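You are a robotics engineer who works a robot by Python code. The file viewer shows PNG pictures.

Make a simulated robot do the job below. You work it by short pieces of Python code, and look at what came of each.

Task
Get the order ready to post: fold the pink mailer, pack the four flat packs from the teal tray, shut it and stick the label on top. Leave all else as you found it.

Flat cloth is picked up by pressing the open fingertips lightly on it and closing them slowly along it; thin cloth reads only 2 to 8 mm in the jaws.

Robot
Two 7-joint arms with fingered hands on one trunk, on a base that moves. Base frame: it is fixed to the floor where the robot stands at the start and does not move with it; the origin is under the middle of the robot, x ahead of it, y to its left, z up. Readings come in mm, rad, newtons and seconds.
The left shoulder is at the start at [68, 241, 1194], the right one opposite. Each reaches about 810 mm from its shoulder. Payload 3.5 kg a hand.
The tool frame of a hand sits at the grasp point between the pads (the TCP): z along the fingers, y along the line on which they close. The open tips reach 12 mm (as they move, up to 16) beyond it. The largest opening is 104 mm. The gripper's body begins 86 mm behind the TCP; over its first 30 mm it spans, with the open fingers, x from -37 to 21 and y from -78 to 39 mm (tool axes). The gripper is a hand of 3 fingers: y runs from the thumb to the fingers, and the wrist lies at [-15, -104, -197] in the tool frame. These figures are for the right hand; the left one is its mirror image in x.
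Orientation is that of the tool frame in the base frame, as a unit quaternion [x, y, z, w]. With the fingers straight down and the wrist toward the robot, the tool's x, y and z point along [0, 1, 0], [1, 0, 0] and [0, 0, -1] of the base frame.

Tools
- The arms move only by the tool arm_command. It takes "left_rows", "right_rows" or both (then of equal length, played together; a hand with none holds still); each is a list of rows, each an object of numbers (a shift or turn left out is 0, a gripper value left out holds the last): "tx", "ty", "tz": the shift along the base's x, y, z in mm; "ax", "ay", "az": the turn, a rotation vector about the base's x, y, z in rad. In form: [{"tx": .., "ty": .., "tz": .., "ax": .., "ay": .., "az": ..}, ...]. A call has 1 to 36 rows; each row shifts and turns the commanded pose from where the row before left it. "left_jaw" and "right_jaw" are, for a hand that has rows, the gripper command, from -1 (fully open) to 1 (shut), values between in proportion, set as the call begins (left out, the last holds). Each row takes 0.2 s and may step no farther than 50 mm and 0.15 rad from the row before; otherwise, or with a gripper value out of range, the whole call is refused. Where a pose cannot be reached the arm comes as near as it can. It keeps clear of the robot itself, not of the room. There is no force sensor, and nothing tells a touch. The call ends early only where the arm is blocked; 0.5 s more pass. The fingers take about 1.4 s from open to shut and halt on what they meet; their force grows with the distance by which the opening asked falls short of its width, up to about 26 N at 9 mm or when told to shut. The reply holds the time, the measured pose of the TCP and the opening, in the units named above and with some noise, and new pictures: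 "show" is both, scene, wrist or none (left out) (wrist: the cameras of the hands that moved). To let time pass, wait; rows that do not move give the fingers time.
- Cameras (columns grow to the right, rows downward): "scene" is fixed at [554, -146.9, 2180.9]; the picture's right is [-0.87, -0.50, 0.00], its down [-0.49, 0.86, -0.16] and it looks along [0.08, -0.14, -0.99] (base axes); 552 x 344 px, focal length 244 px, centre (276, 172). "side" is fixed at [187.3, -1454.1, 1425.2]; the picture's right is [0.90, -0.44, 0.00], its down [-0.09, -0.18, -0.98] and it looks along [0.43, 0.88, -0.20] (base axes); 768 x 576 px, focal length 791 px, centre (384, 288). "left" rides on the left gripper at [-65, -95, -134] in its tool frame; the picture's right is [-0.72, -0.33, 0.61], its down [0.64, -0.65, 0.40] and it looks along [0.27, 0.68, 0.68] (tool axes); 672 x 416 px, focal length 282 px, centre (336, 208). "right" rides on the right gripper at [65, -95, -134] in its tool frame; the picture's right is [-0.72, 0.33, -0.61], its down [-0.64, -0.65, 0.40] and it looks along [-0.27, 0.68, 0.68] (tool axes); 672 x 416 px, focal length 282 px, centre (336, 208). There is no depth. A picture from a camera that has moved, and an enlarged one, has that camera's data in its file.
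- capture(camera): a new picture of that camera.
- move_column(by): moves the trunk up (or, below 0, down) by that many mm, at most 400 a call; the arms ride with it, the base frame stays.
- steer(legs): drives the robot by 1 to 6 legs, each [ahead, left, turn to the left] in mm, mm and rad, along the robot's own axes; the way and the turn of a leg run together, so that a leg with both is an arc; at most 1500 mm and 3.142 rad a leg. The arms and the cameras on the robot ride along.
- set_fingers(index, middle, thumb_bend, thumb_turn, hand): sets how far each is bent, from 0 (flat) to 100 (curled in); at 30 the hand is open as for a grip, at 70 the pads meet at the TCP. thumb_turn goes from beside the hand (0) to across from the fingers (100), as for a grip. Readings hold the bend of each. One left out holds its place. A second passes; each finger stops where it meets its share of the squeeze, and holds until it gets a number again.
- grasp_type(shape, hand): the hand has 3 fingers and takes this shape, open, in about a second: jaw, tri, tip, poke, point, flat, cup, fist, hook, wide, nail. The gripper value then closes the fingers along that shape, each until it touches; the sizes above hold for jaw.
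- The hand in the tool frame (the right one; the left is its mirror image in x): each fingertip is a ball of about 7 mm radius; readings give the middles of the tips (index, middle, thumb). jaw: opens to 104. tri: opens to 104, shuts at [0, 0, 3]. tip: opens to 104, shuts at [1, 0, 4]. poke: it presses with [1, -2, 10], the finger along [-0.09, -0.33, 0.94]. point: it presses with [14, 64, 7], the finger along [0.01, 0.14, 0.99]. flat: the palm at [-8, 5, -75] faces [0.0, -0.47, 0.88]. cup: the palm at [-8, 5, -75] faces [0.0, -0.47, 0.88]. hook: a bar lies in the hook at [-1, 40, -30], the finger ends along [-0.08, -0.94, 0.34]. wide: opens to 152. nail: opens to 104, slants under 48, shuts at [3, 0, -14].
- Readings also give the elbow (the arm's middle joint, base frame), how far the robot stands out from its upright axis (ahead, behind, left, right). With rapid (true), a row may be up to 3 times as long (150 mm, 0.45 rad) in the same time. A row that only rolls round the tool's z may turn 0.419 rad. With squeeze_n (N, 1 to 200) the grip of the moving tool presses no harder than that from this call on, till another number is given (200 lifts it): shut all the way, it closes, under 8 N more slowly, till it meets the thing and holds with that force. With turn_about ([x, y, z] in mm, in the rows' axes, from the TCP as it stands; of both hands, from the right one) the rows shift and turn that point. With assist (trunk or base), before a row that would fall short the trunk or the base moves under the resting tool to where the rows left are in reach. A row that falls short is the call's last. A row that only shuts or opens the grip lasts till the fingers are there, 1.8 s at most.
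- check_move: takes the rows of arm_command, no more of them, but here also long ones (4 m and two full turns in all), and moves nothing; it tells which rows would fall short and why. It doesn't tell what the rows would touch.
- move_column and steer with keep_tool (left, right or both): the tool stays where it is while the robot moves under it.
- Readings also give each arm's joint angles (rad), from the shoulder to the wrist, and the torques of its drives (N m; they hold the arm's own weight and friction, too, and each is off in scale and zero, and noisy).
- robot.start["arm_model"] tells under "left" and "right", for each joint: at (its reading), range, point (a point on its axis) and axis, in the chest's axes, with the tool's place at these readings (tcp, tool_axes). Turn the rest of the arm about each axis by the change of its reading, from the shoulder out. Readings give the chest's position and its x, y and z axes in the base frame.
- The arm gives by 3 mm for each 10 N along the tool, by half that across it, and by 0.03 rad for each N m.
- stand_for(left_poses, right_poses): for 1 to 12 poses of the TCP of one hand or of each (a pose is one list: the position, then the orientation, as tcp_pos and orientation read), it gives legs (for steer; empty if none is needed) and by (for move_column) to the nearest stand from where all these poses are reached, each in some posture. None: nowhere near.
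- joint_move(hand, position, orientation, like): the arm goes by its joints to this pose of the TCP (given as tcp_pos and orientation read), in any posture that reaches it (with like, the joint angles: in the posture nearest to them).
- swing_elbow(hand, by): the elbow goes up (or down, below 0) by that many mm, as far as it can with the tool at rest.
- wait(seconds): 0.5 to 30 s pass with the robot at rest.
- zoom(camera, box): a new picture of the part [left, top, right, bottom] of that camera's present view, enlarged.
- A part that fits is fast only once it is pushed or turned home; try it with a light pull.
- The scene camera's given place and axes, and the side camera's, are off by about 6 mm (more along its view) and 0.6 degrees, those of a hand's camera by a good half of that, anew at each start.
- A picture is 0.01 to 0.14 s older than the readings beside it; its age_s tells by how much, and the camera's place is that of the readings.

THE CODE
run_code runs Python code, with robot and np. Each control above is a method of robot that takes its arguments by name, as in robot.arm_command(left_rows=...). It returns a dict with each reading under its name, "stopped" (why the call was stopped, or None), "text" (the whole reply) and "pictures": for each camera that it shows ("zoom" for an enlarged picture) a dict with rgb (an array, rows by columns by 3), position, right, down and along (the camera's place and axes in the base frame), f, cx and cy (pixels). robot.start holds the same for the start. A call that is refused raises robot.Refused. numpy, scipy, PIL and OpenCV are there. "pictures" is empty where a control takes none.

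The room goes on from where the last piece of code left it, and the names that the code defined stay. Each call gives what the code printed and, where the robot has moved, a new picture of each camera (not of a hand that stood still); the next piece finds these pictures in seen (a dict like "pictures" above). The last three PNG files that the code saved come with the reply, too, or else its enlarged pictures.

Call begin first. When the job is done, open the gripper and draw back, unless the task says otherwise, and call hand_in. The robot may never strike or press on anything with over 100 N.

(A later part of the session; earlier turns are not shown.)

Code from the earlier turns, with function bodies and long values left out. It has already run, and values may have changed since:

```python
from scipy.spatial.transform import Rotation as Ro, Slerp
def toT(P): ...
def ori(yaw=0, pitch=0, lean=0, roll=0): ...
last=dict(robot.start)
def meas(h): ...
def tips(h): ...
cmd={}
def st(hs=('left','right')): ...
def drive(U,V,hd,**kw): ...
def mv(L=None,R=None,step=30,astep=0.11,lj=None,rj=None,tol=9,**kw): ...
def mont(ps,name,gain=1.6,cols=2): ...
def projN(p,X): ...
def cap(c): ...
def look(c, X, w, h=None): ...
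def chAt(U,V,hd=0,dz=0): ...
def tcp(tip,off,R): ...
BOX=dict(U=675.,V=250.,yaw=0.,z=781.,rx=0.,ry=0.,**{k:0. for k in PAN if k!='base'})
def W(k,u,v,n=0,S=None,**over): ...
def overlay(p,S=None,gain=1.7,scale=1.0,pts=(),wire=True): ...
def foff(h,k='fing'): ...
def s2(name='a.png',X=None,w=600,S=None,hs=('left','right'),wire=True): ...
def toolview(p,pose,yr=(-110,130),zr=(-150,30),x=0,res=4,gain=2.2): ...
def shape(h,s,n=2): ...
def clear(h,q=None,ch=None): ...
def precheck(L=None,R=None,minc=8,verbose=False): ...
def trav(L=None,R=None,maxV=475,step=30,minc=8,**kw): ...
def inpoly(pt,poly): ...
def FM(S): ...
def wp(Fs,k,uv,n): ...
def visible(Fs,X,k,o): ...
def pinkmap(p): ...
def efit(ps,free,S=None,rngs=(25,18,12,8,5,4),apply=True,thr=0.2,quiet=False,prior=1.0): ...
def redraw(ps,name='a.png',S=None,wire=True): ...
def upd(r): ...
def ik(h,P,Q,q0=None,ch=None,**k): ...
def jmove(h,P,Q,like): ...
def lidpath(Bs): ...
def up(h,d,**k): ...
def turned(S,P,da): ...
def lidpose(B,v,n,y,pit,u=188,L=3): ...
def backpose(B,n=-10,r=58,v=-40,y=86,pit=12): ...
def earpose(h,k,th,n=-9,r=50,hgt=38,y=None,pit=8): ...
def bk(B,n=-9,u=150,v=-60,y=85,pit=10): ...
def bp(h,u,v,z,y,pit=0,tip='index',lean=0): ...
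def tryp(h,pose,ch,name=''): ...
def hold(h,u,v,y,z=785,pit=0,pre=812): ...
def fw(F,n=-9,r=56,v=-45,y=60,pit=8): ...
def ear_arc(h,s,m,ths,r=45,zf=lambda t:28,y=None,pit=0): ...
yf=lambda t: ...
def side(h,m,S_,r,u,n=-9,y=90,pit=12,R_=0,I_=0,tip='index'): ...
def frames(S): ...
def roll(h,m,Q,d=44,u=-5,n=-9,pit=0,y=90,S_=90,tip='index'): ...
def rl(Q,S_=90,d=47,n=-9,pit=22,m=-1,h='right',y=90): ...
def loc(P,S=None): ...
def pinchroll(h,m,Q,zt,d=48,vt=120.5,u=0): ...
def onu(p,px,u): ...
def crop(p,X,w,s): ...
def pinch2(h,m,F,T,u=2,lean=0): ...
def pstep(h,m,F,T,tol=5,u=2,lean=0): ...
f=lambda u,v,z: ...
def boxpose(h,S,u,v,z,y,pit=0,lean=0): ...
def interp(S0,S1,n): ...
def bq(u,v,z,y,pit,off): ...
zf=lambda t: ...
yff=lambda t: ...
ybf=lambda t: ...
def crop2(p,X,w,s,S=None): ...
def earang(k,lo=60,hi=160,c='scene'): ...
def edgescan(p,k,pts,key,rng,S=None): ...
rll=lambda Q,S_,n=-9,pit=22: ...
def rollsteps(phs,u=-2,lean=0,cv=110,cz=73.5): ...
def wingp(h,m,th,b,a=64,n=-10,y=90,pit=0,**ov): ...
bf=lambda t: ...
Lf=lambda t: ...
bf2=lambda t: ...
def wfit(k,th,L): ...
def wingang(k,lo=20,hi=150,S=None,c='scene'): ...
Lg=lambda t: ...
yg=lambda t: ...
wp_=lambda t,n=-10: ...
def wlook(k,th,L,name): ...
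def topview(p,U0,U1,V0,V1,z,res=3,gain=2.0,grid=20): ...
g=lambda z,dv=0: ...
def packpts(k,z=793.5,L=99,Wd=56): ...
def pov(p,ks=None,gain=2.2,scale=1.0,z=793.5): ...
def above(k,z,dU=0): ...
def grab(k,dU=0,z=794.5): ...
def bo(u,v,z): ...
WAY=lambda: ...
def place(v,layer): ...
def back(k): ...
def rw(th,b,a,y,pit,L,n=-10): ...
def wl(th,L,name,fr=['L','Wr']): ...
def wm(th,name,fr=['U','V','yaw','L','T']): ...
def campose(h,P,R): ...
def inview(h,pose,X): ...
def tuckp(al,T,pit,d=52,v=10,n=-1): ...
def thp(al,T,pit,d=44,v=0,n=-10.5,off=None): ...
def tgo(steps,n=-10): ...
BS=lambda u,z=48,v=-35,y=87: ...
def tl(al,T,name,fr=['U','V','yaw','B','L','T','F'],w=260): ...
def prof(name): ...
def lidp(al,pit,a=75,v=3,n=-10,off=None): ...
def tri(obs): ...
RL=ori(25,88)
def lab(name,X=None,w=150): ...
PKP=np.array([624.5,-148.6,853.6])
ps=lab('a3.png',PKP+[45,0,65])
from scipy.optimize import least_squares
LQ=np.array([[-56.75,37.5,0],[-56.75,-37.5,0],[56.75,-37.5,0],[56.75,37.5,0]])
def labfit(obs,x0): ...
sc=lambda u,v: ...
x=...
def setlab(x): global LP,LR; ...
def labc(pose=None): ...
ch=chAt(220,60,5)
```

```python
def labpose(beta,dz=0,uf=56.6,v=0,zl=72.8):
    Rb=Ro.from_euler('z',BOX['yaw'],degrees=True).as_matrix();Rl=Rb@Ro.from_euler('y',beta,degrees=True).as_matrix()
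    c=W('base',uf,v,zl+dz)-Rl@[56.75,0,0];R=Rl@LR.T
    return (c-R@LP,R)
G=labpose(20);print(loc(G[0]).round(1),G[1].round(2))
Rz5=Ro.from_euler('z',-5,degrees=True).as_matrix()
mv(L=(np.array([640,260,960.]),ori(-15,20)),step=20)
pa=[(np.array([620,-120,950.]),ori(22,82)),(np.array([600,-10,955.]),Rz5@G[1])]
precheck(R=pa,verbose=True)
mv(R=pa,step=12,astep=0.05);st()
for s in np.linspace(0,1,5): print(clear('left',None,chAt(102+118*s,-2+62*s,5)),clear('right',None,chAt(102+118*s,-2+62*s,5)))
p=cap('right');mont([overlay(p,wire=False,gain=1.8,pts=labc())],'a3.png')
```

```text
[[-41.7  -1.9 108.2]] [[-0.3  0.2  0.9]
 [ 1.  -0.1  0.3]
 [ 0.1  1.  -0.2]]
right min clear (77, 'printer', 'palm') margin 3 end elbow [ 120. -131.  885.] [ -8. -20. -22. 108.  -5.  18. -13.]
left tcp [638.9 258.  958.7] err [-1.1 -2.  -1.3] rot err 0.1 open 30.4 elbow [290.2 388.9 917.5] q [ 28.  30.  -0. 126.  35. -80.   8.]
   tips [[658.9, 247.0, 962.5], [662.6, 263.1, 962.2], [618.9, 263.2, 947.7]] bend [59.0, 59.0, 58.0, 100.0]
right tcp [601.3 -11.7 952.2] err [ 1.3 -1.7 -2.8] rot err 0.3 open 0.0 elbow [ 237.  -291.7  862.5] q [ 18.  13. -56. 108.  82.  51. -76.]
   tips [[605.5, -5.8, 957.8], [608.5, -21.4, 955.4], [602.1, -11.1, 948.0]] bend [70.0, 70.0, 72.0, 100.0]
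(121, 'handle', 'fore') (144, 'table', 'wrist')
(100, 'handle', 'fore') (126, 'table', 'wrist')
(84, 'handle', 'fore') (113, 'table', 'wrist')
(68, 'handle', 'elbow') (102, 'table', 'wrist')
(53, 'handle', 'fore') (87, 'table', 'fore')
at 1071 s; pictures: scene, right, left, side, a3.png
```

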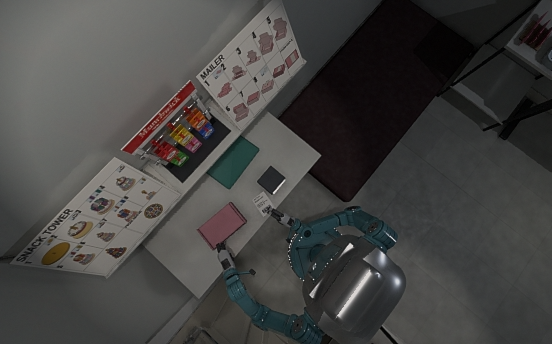

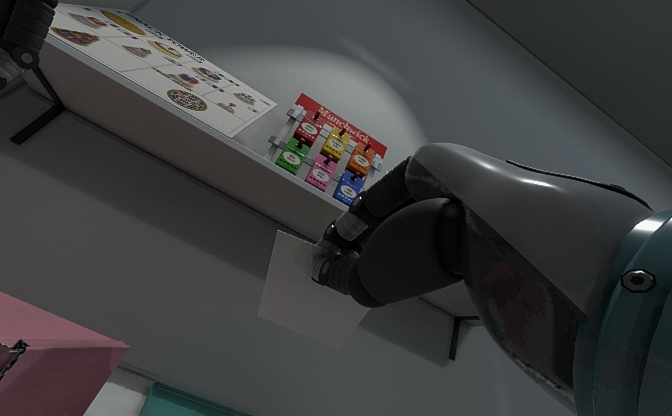

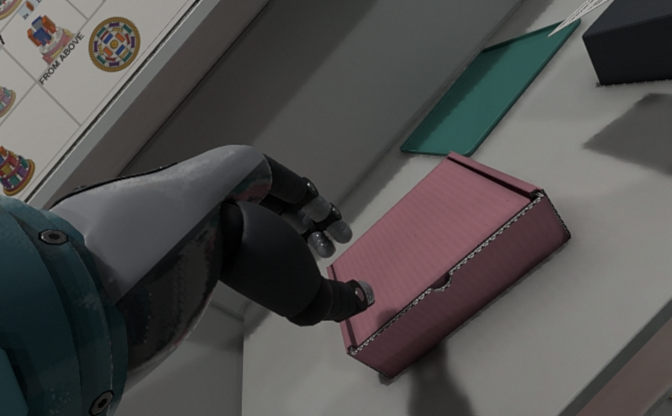

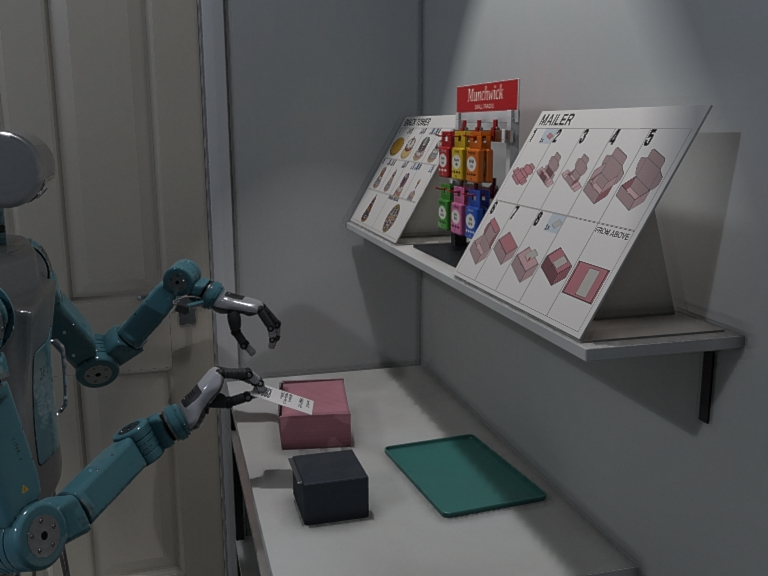

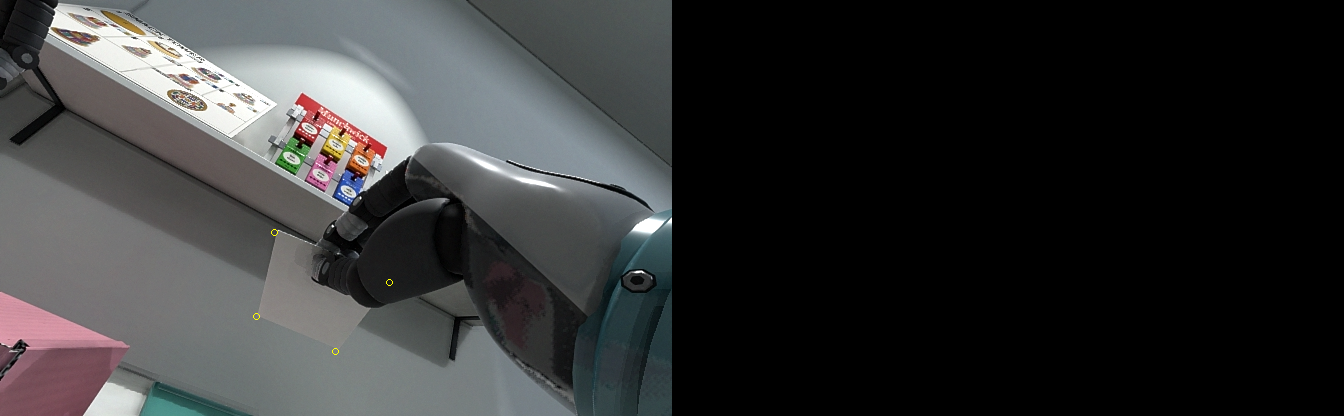

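```python
drive(218,58,5);st()
shape('left','point');print(last['left_fingertips'],last['left_bend'])
ps=s2('c1.png',wire=True);efit(ps,['U','V','yaw'],thr=0.25)
OI=foff('left','index')
def lfp(u,v,z,y=-60,pit=15):
    R=ori(BOX['yaw']+y,pit);return (tcp(W('base',u,v,z),OI,R),R)
pl_=[lfp(45,70,140,-45),lfp(46,20,125)]
precheck(L=pl_+[lfp(46,0,80)],verbose=True)
pr=[labpose(20,50,45,-60),labpose(20,40,52,0),labpose(20,10)]
precheck(R=pr+[labpose(20)],verbose=True)
```

```text
base [215.9  60.1] 4.267210678917039
left tcp [728.9 363.5 958.7] err [0. 0. 0.] rot err 0.0 open 30.4 elbow [369.6 463.5 920.1] q [ 28.  30.  -0. 126.  35. -80.   8.]
   tips [[749.8, 354.1, 962.5], [752.1, 370.4, 962.2], [708.6, 367.1, 947.7]] bend [59.0, 59.0, 58.0, 100.0]
right tcp [712.2  90.5 953.6] err [0. 0. 0.] rot err 0.0 open 0.0 elbow [ 373.2 -215.9  863.2] q [ 18.  13. -56. 108.  82.  50. -76.]
   tips [[715.8, 96.7, 959.2], [720.1, 81.4, 956.8], [712.9, 91.1, 949.4]] bend [70.0, 70.0, 72.0, 100.0]
[[-14.5, 61.9, 0.0], [9.6, -6.8, -56.4], [-18.0, 31.1, -26.9]] [29.0, 100.0, 99.0, 87.0]
efit U=742.1 V=214.7 yaw=-8.9 inl 471 / 579
left min clear (24, 'handle', 'elbow') margin 23 end elbow [464. 429. 958.] [ 49.  23. -19.  73.  77. -80. -61.]
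right min clear (37, 'table', 'wrist') margin 15 end elbow [393. -99. 876.] [ 24.  -8. -65.  72.  70.  63. -63.]
at 1075 s; pictures: scene, right, left, side, c1.png
```

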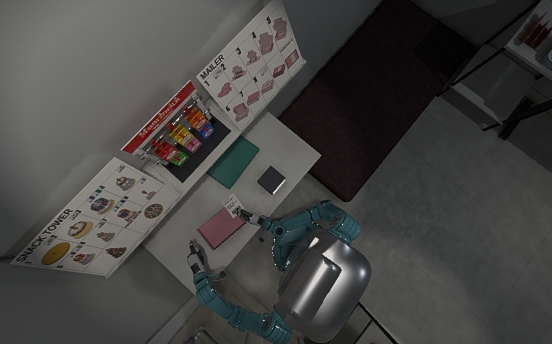

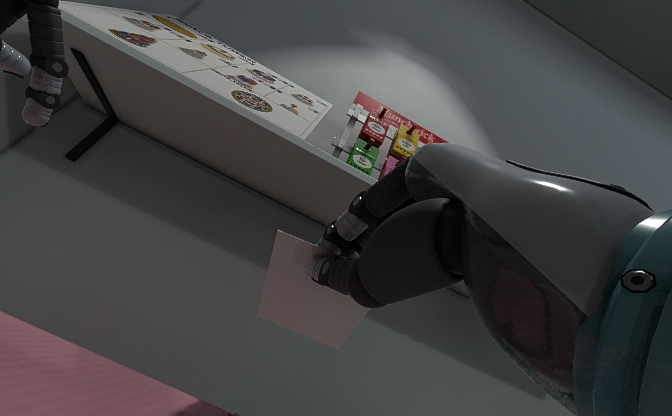

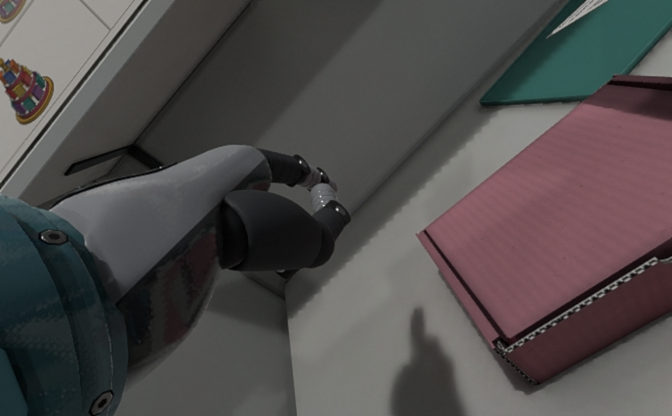

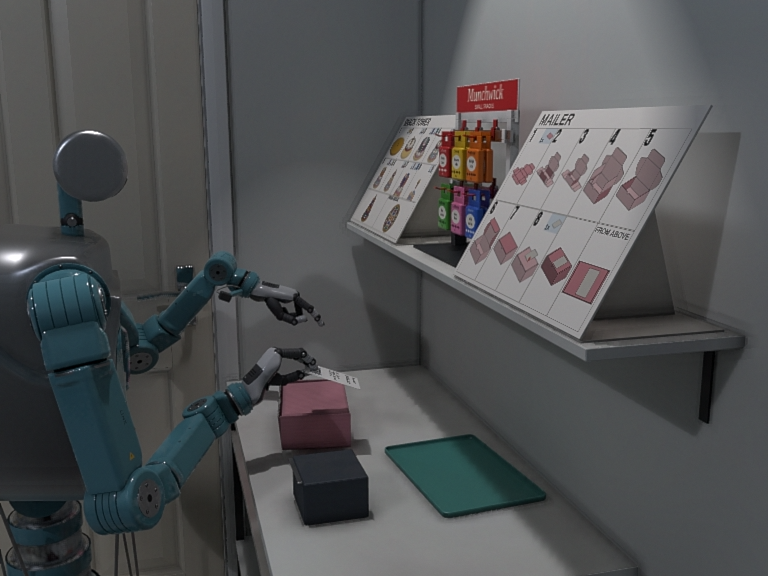

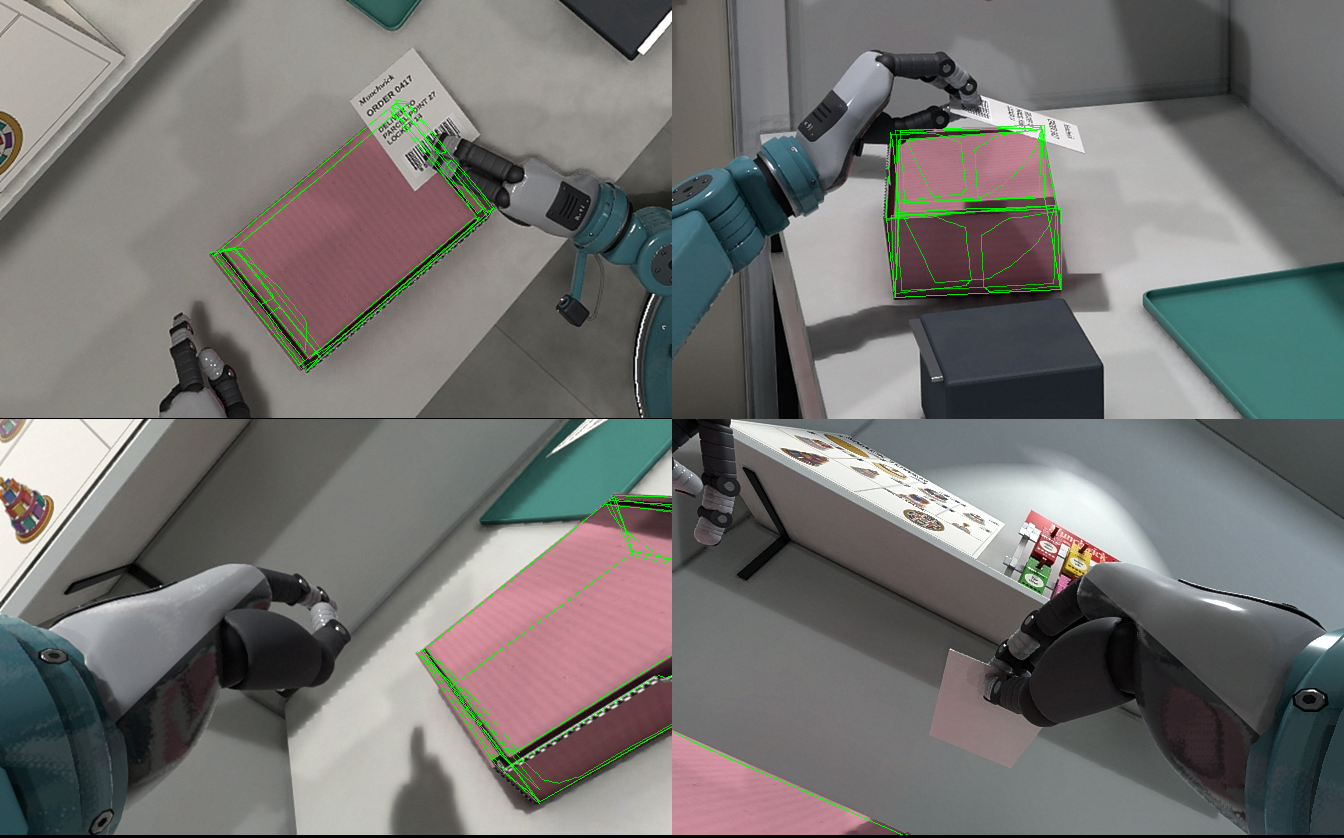

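```python
pr=[labpose(20,50,48,-60),labpose(20,35,54,0),labpose(20,10)]
mv(R=pr,step=12,astep=0.05);st(['right'])
def lv(name):
    X=W('base',0,0,80);ps=[look('side',X,170),look('scene',X,250),cap('right'),cap('left')]
    Rb=Ro.from_euler('z',BOX['yaw'],degrees=True).as_matrix()
    im=toolview(ps[1],(W('base',0,0,73),np.c_[Rb[:,2],-Rb[:,1],-Rb[:,0]]),yr=(-125,125),zr=(-85,90),res=3,gain=1.5)
    mont([overlay(ps[0],wire=False,gain=1.5,pts=labc()),im,overlay(ps[2],wire=False,gain=1.8),overlay(ps[3],wire=False,gain=1.6,pts=labc())],name);return ps
ps=lv('a3.png');print(loc(labc()).round(1),loc(tips('right')).round(1))
```

```text
right tcp [700.4 219.3 898.2] err [-0.1  0.  -1. ] rot err 0.2 open 0.0 elbow [ 421.8 -110.   884.4] q [ 31.  -6. -75.  74.  81.  70. -67.]
   tips [[704.1, 225.6, 903.8], [708.3, 210.2, 901.4], [701.1, 220.0, 894.0]] bend [70.0, 70.0, 72.0, 100.0]
[[-50.1  37.5 120.7]
 [-50.2 -37.5 120.5]
 [ 56.5 -37.6  81.9]
 [ 56.6  37.4  82. ]] [[-39.2   4.9 122.8]
 [-32.7  -9.6 120.4]
 [-41.3  -1.1 113. ]]
at 1080 s; pictures: scene, right, side, a3.png
```

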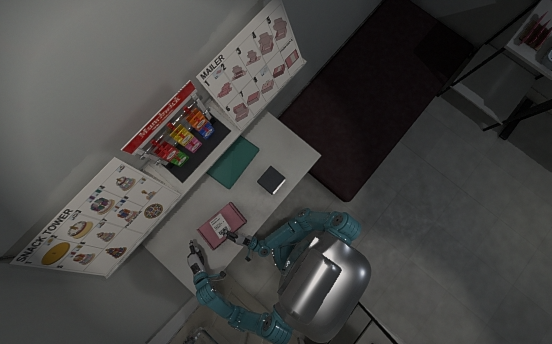

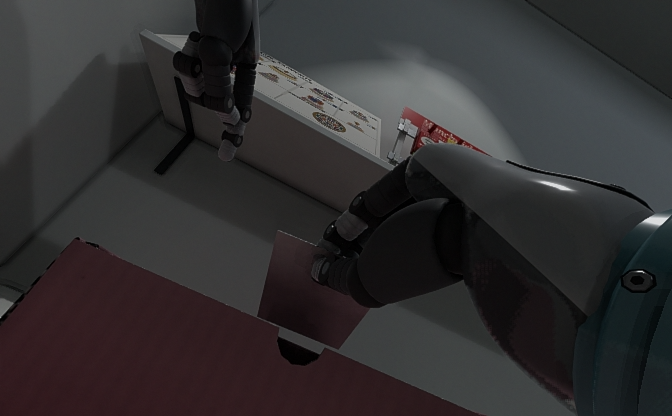

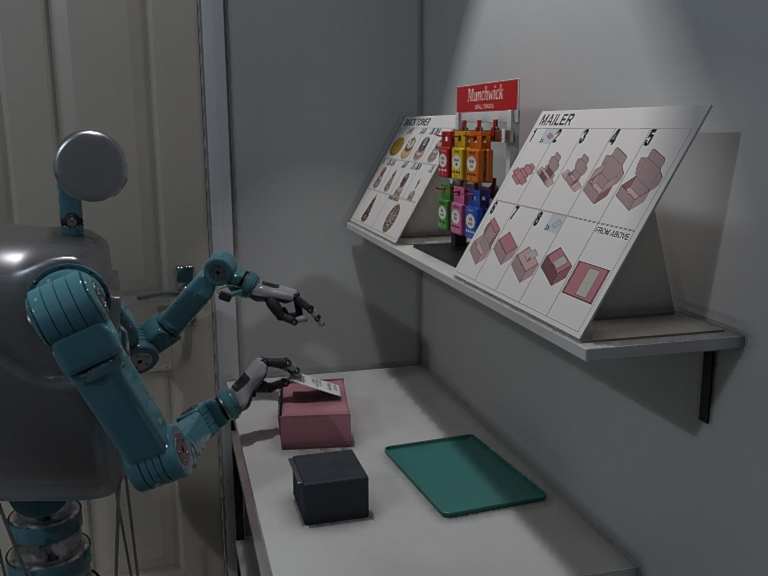

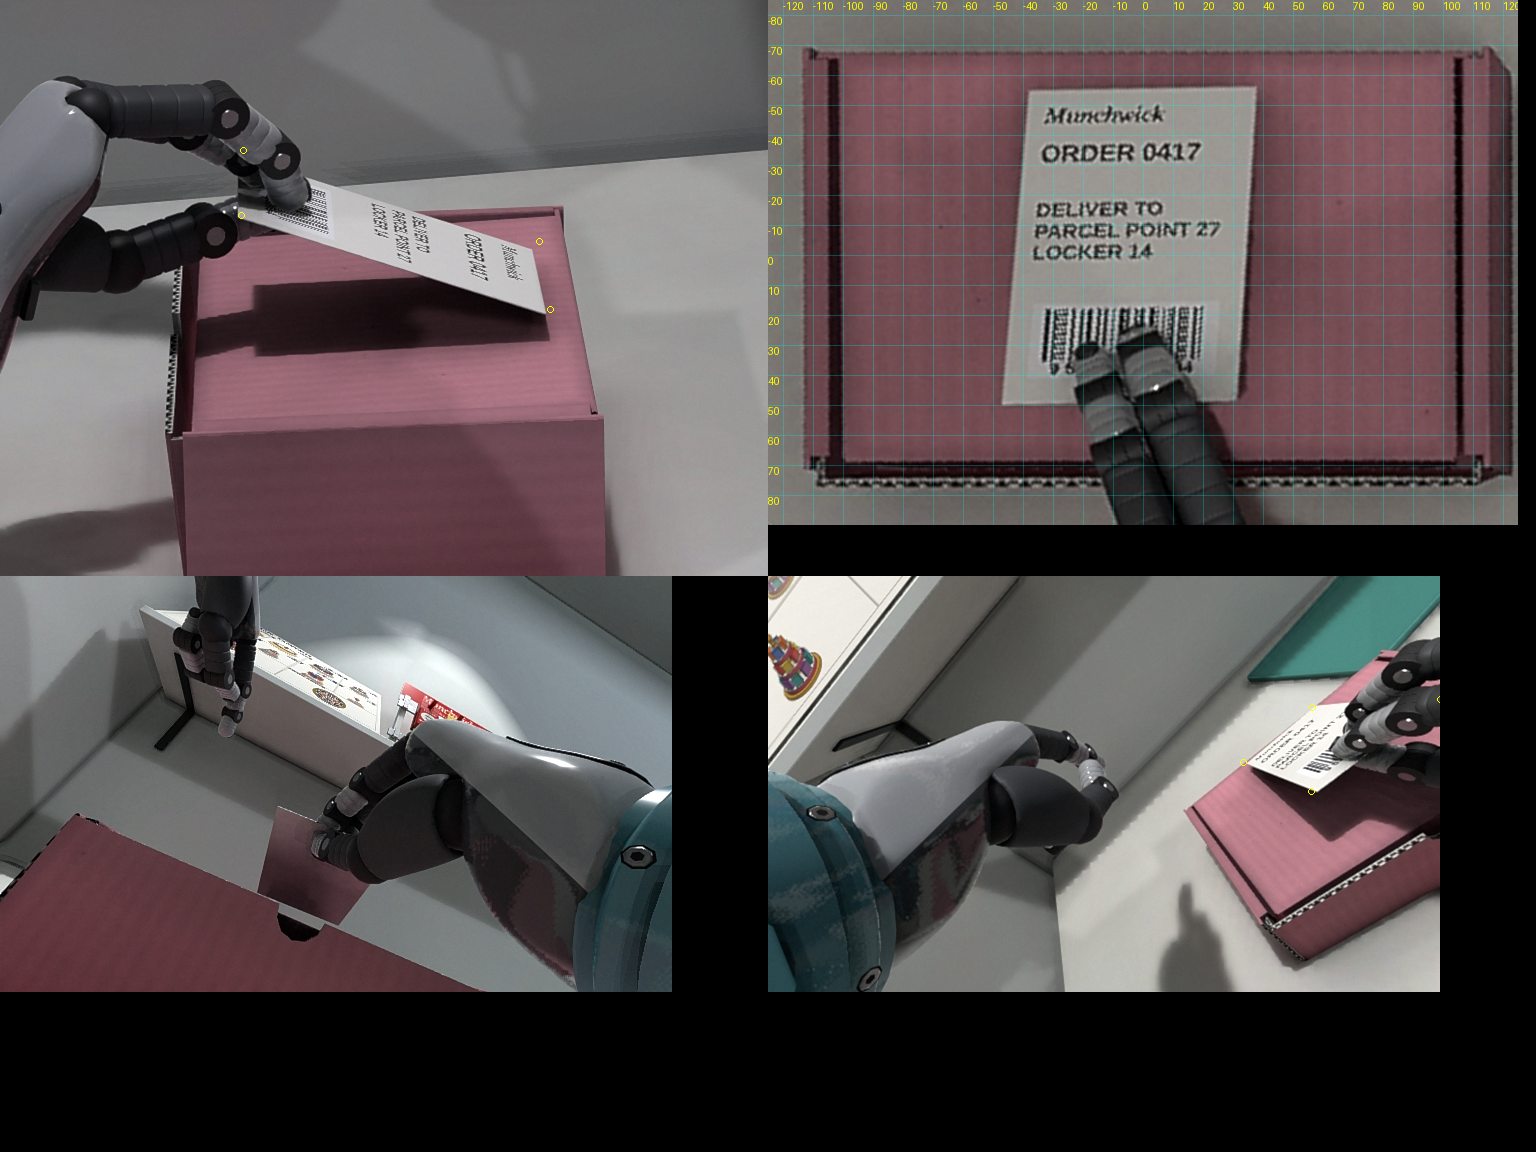

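```python
def tv(px,py):
    y=(px-768)/3-125;z=py/3-85;return projN(ps[1],W('base',-z,-y,73))[0]
x=labfit([(ps[0],3,531,249),(ps[0],2,546,314),(ps[0],1,238,218),(ps[1],0,*tv(1002,405)),(ps[1],1,*tv(1238,400)),(ps[1],2,*tv(1257,86)),(ps[1],3,*tv(1029,91))],np.r_[labc().mean(0),0,20,-9.])
setlab(x);print(loc(labc()).round(1))
trav(L=[lfp(45,70,140,-45),lfp(46,15,120)],step=20)
err=meas('right')[0]-cmd['right'][0]
G=labpose(20,2.5,56.3,-1.5);mv(R=(G[0]-err,G[1]),step=2,astep=0.02)
ps=lv('a3.png');print(loc(labc()).round(1),loc(tips('right')).round(1),loc(tips('left')).round(1))
```

```text
label [743.  212.7 881.   -0.9  20.5  -8.3] rms 0.32
[[-52.6  35.1 119.4]
 [-51.4 -39.9 120.5]
 [ 54.9 -38.8  80.7]
 [ 53.7  36.2  79.6]]
left elbow -> [401.8 393.1 899.7]
{'left': ((96, 'handle', 'elbow'), [478.0, 397.0, 954.0])}
[[-51.8  34.8 114.8]
 [-51.9 -40.2 114.8]
 [ 54.8 -40.4  76.2]
 [ 55.   34.6  76.2]] [[-39.5   5.3 117. ]
 [-32.7 -10.3 115.4]
 [-41.5  -0.3 107.1]] [[ 45.6  14.2 118.8]
 [ 26.1  96.5 155.4]
 [ 24.3  44.3 136.8]]
at 1086 s; pictures: scene, right, left, side, a3.png
```

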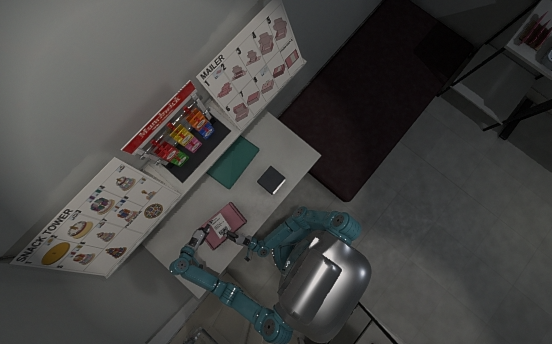

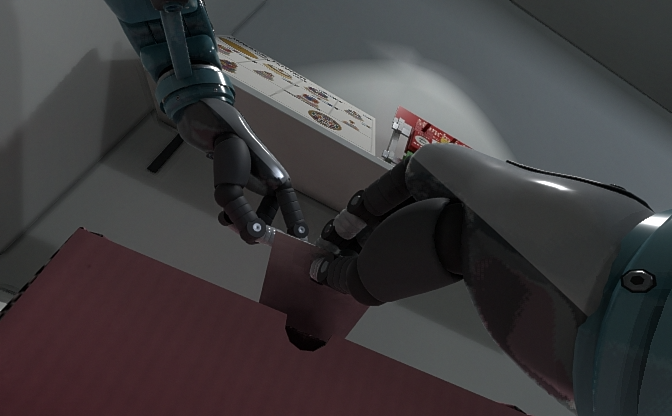

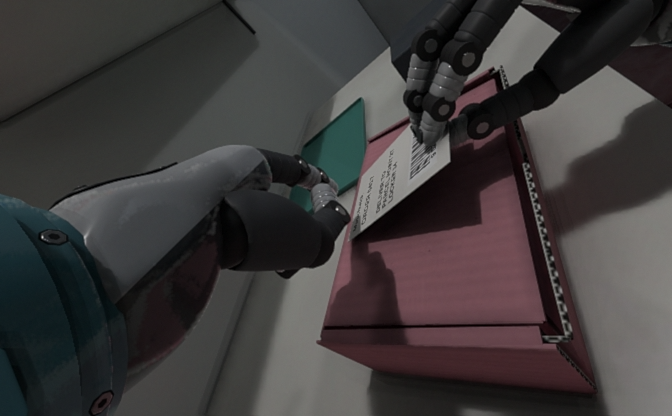

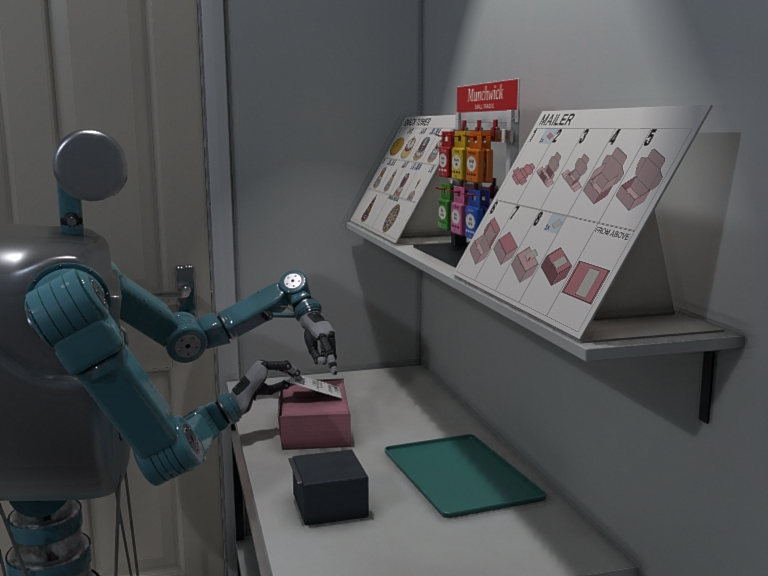

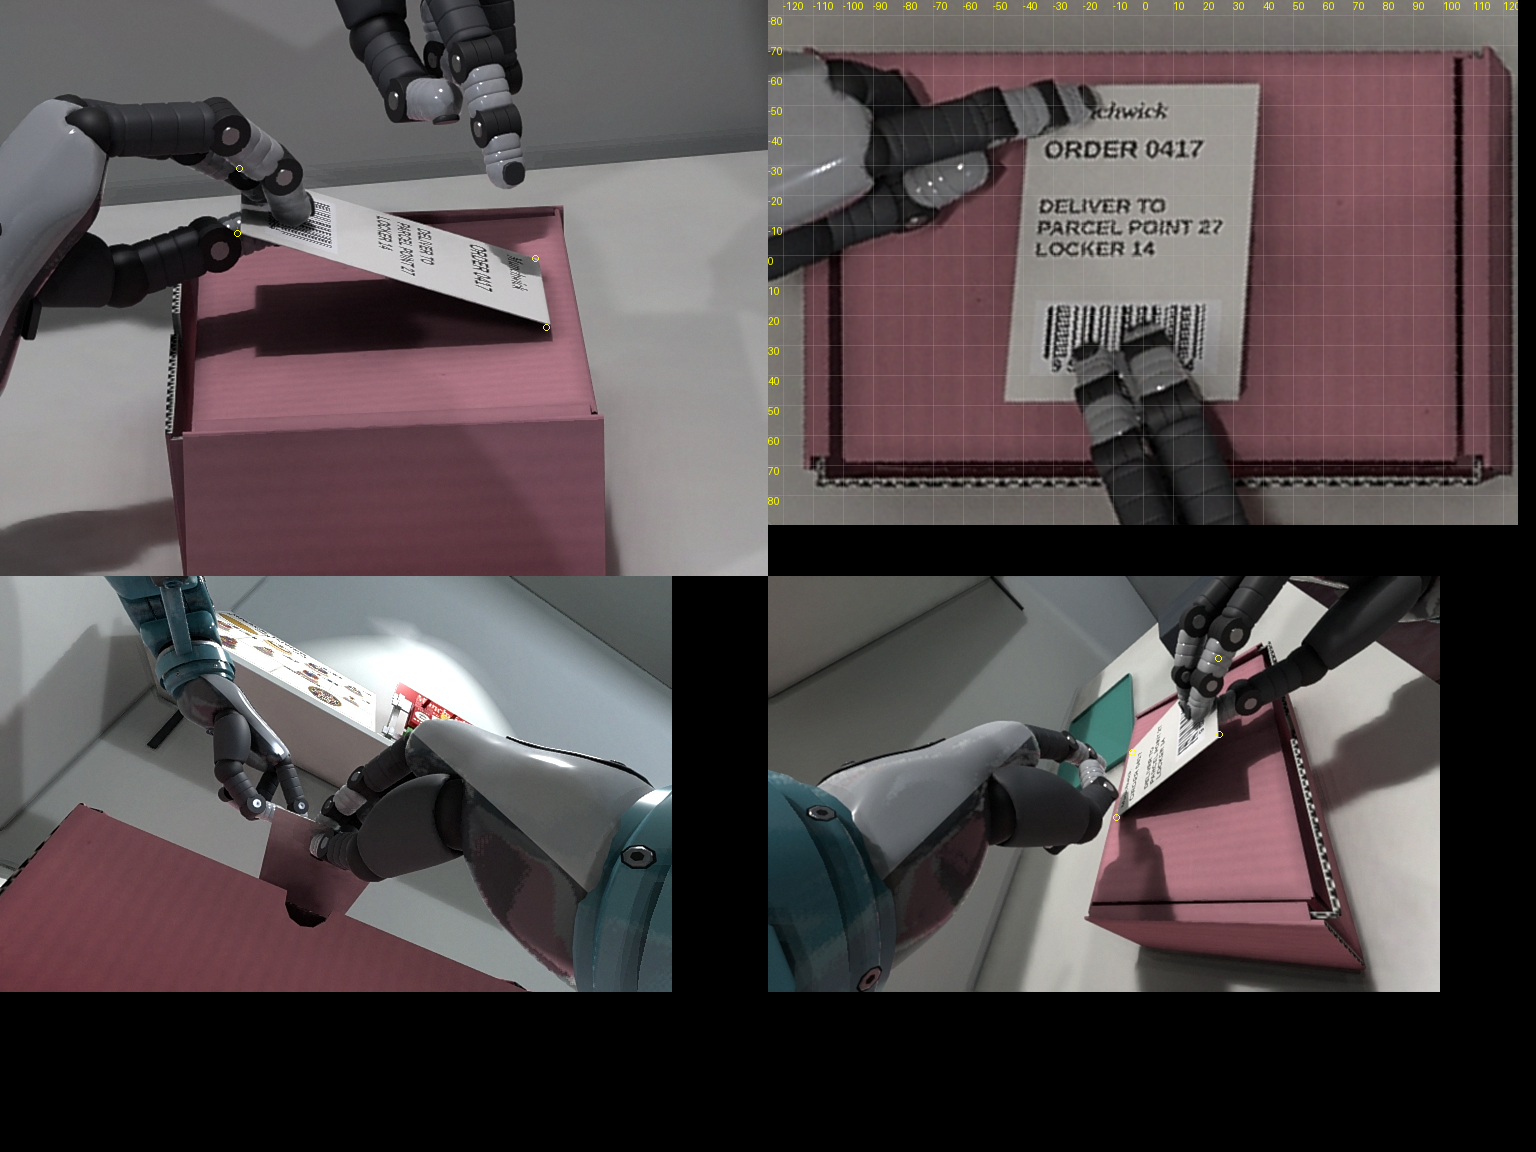

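```python
mv(R=(cmd['right'][0]+[0,0,-5.5],),step=1.5)
mv(L=[lfp(46,0,98)],step=8);print(loc(tips('left'))[0].round(1))
mv(L=[lfp(46,0,81)],step=2.5,tol=12);print(loc(tips('left'))[0].round(1),last['left_bend'],(meas('left')[0]-cmd['left'][0]).round(1))
ps=lv('a3.png');print(loc(labc()).round(1),loc(tips('right')).round(1))
```

```text
[45.7  0.4 97.8]
[46.9 -1.7 82.3] [28.0, 100.0, 99.0, 87.0] [-0.7  0.3 -0.6]
[[-51.   35.2 107.5]
 [-51.4 -39.8 107.6]
 [ 55.4 -40.5  69.3]
 [ 55.8  34.5  69.2]] [[-39.2   4.8 109.1]
 [-32.1 -10.  108.2]
 [-40.9   0.1  99.9]]
at 1091 s; pictures: scene, right, left, side, a3.png
```

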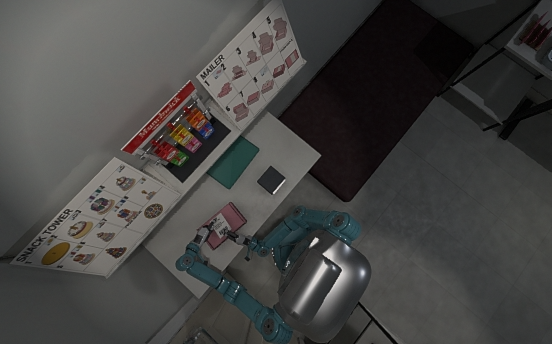

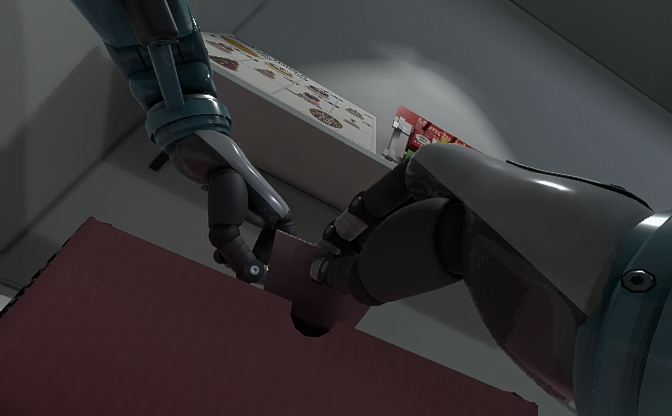

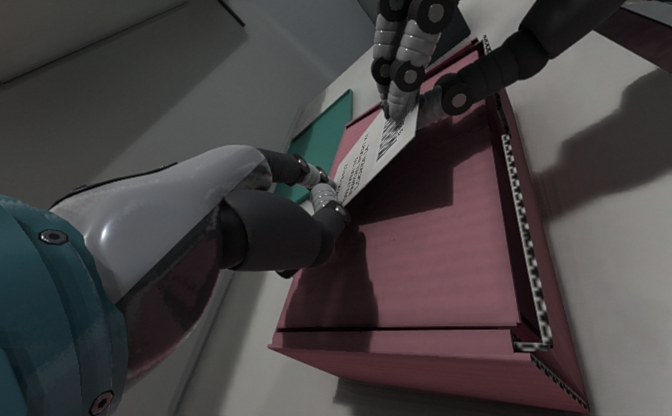

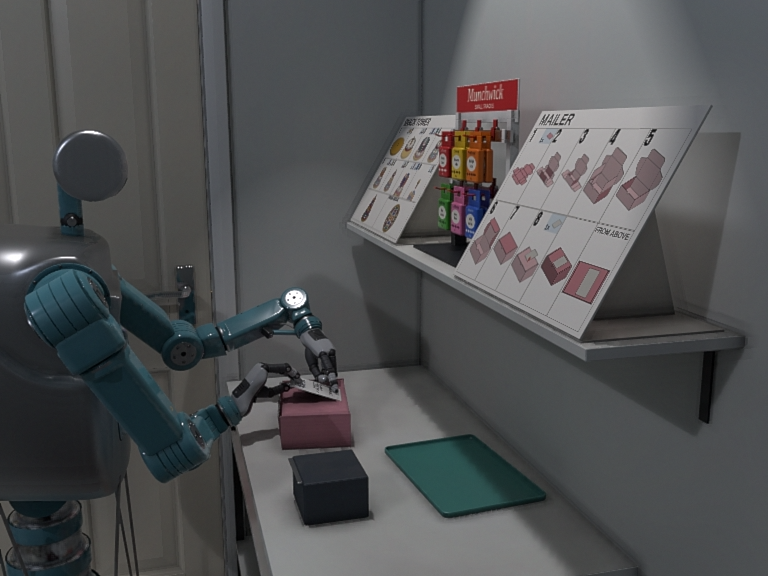

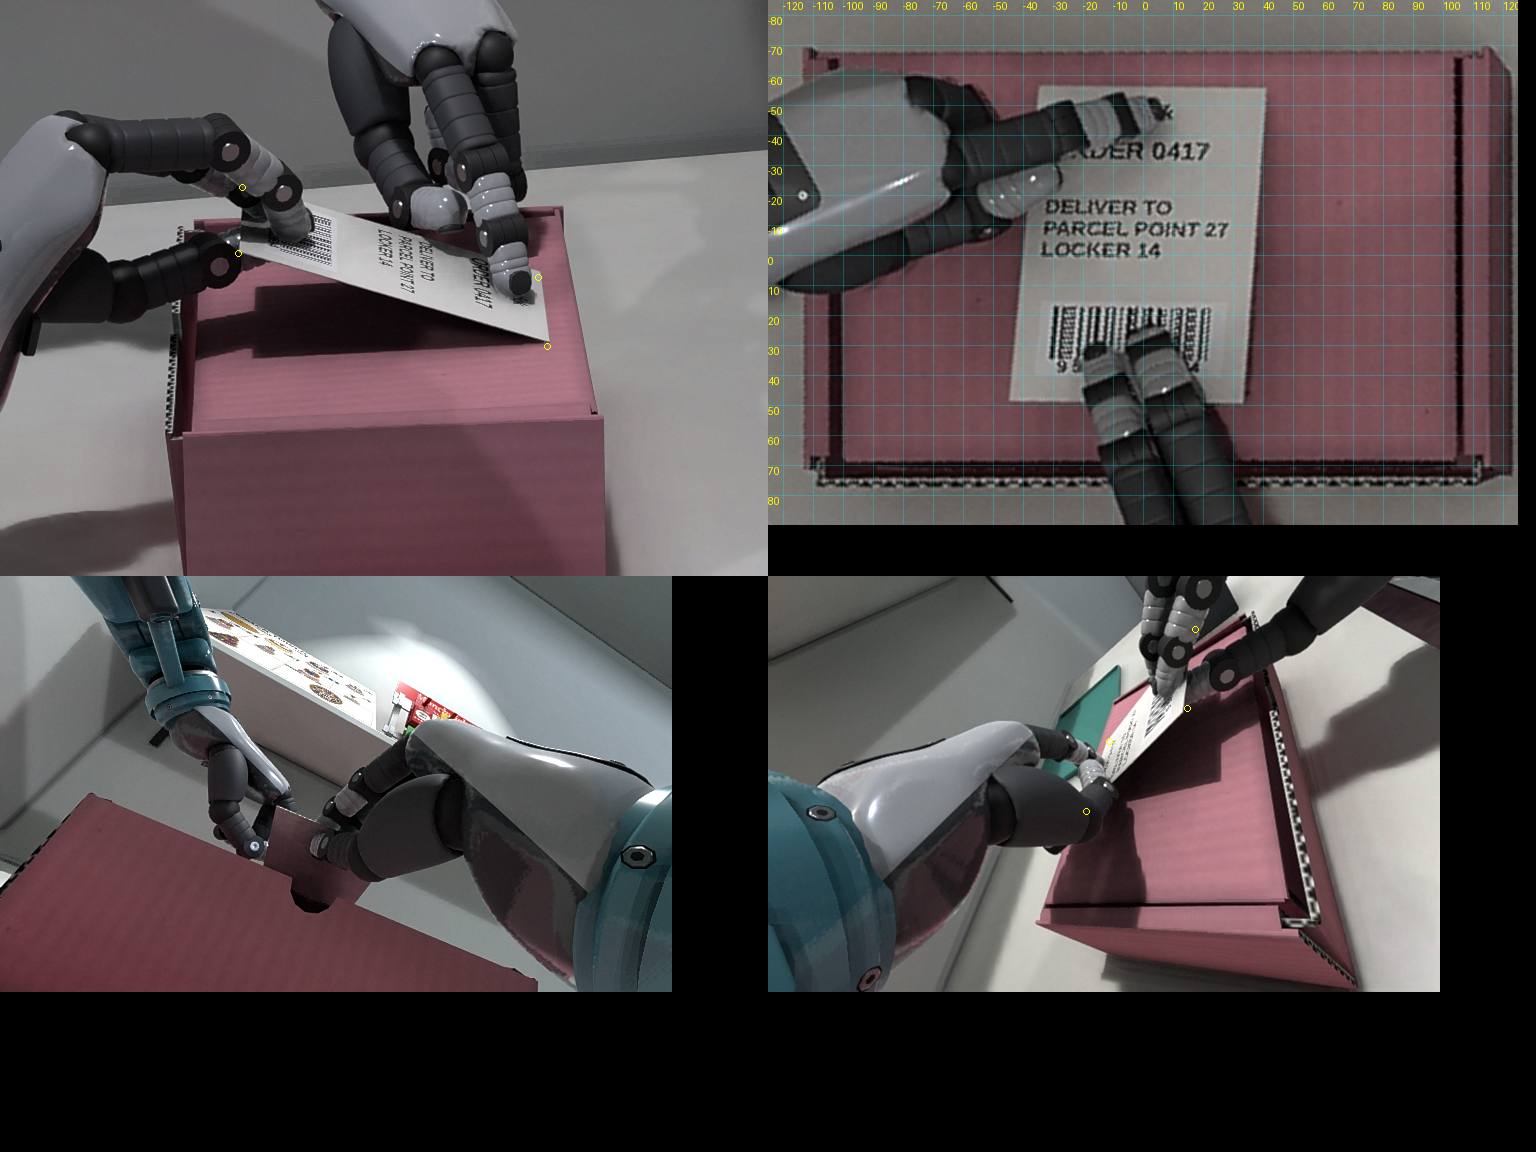

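```python
mv(L=[lfp(46,0,79)],step=2,tol=12)
mv(R=[(None,)]*4,rj=1-11/52,tol=12);print(last['right_opening'],loc(tips('right')).round(1))
P,R=cmd['right'];ub=frames(BOX)['base'][:3,0]
mv(R=(P-ub*12+[0,0,1],R),L=lfp(46,0,78),step=2.5,tol=12)
ps=lv('a3.png')
mv(R=(P-ub*40+[0,0,8],R),L=lfp(46,0,76.5),step=4,tol=12)
ps=lv('b3.png');print(loc(tips('left'))[0].round(1),last['left_bend'],(meas('left')[0]-cmd['left'][0]).round(1))
```

```text
10.7 [[-37.4   4.2 116.3]
 [-30.8 -11.4 115.2]
 [-42.    0.1  91.1]]
[45.6 -0.3 76.3] [29.0, 100.0, 99.0, 87.0] [-1.8 -0.5 -0.5]
at 1097 s; pictures: scene, right, left, side, a3.png, b3.png
```

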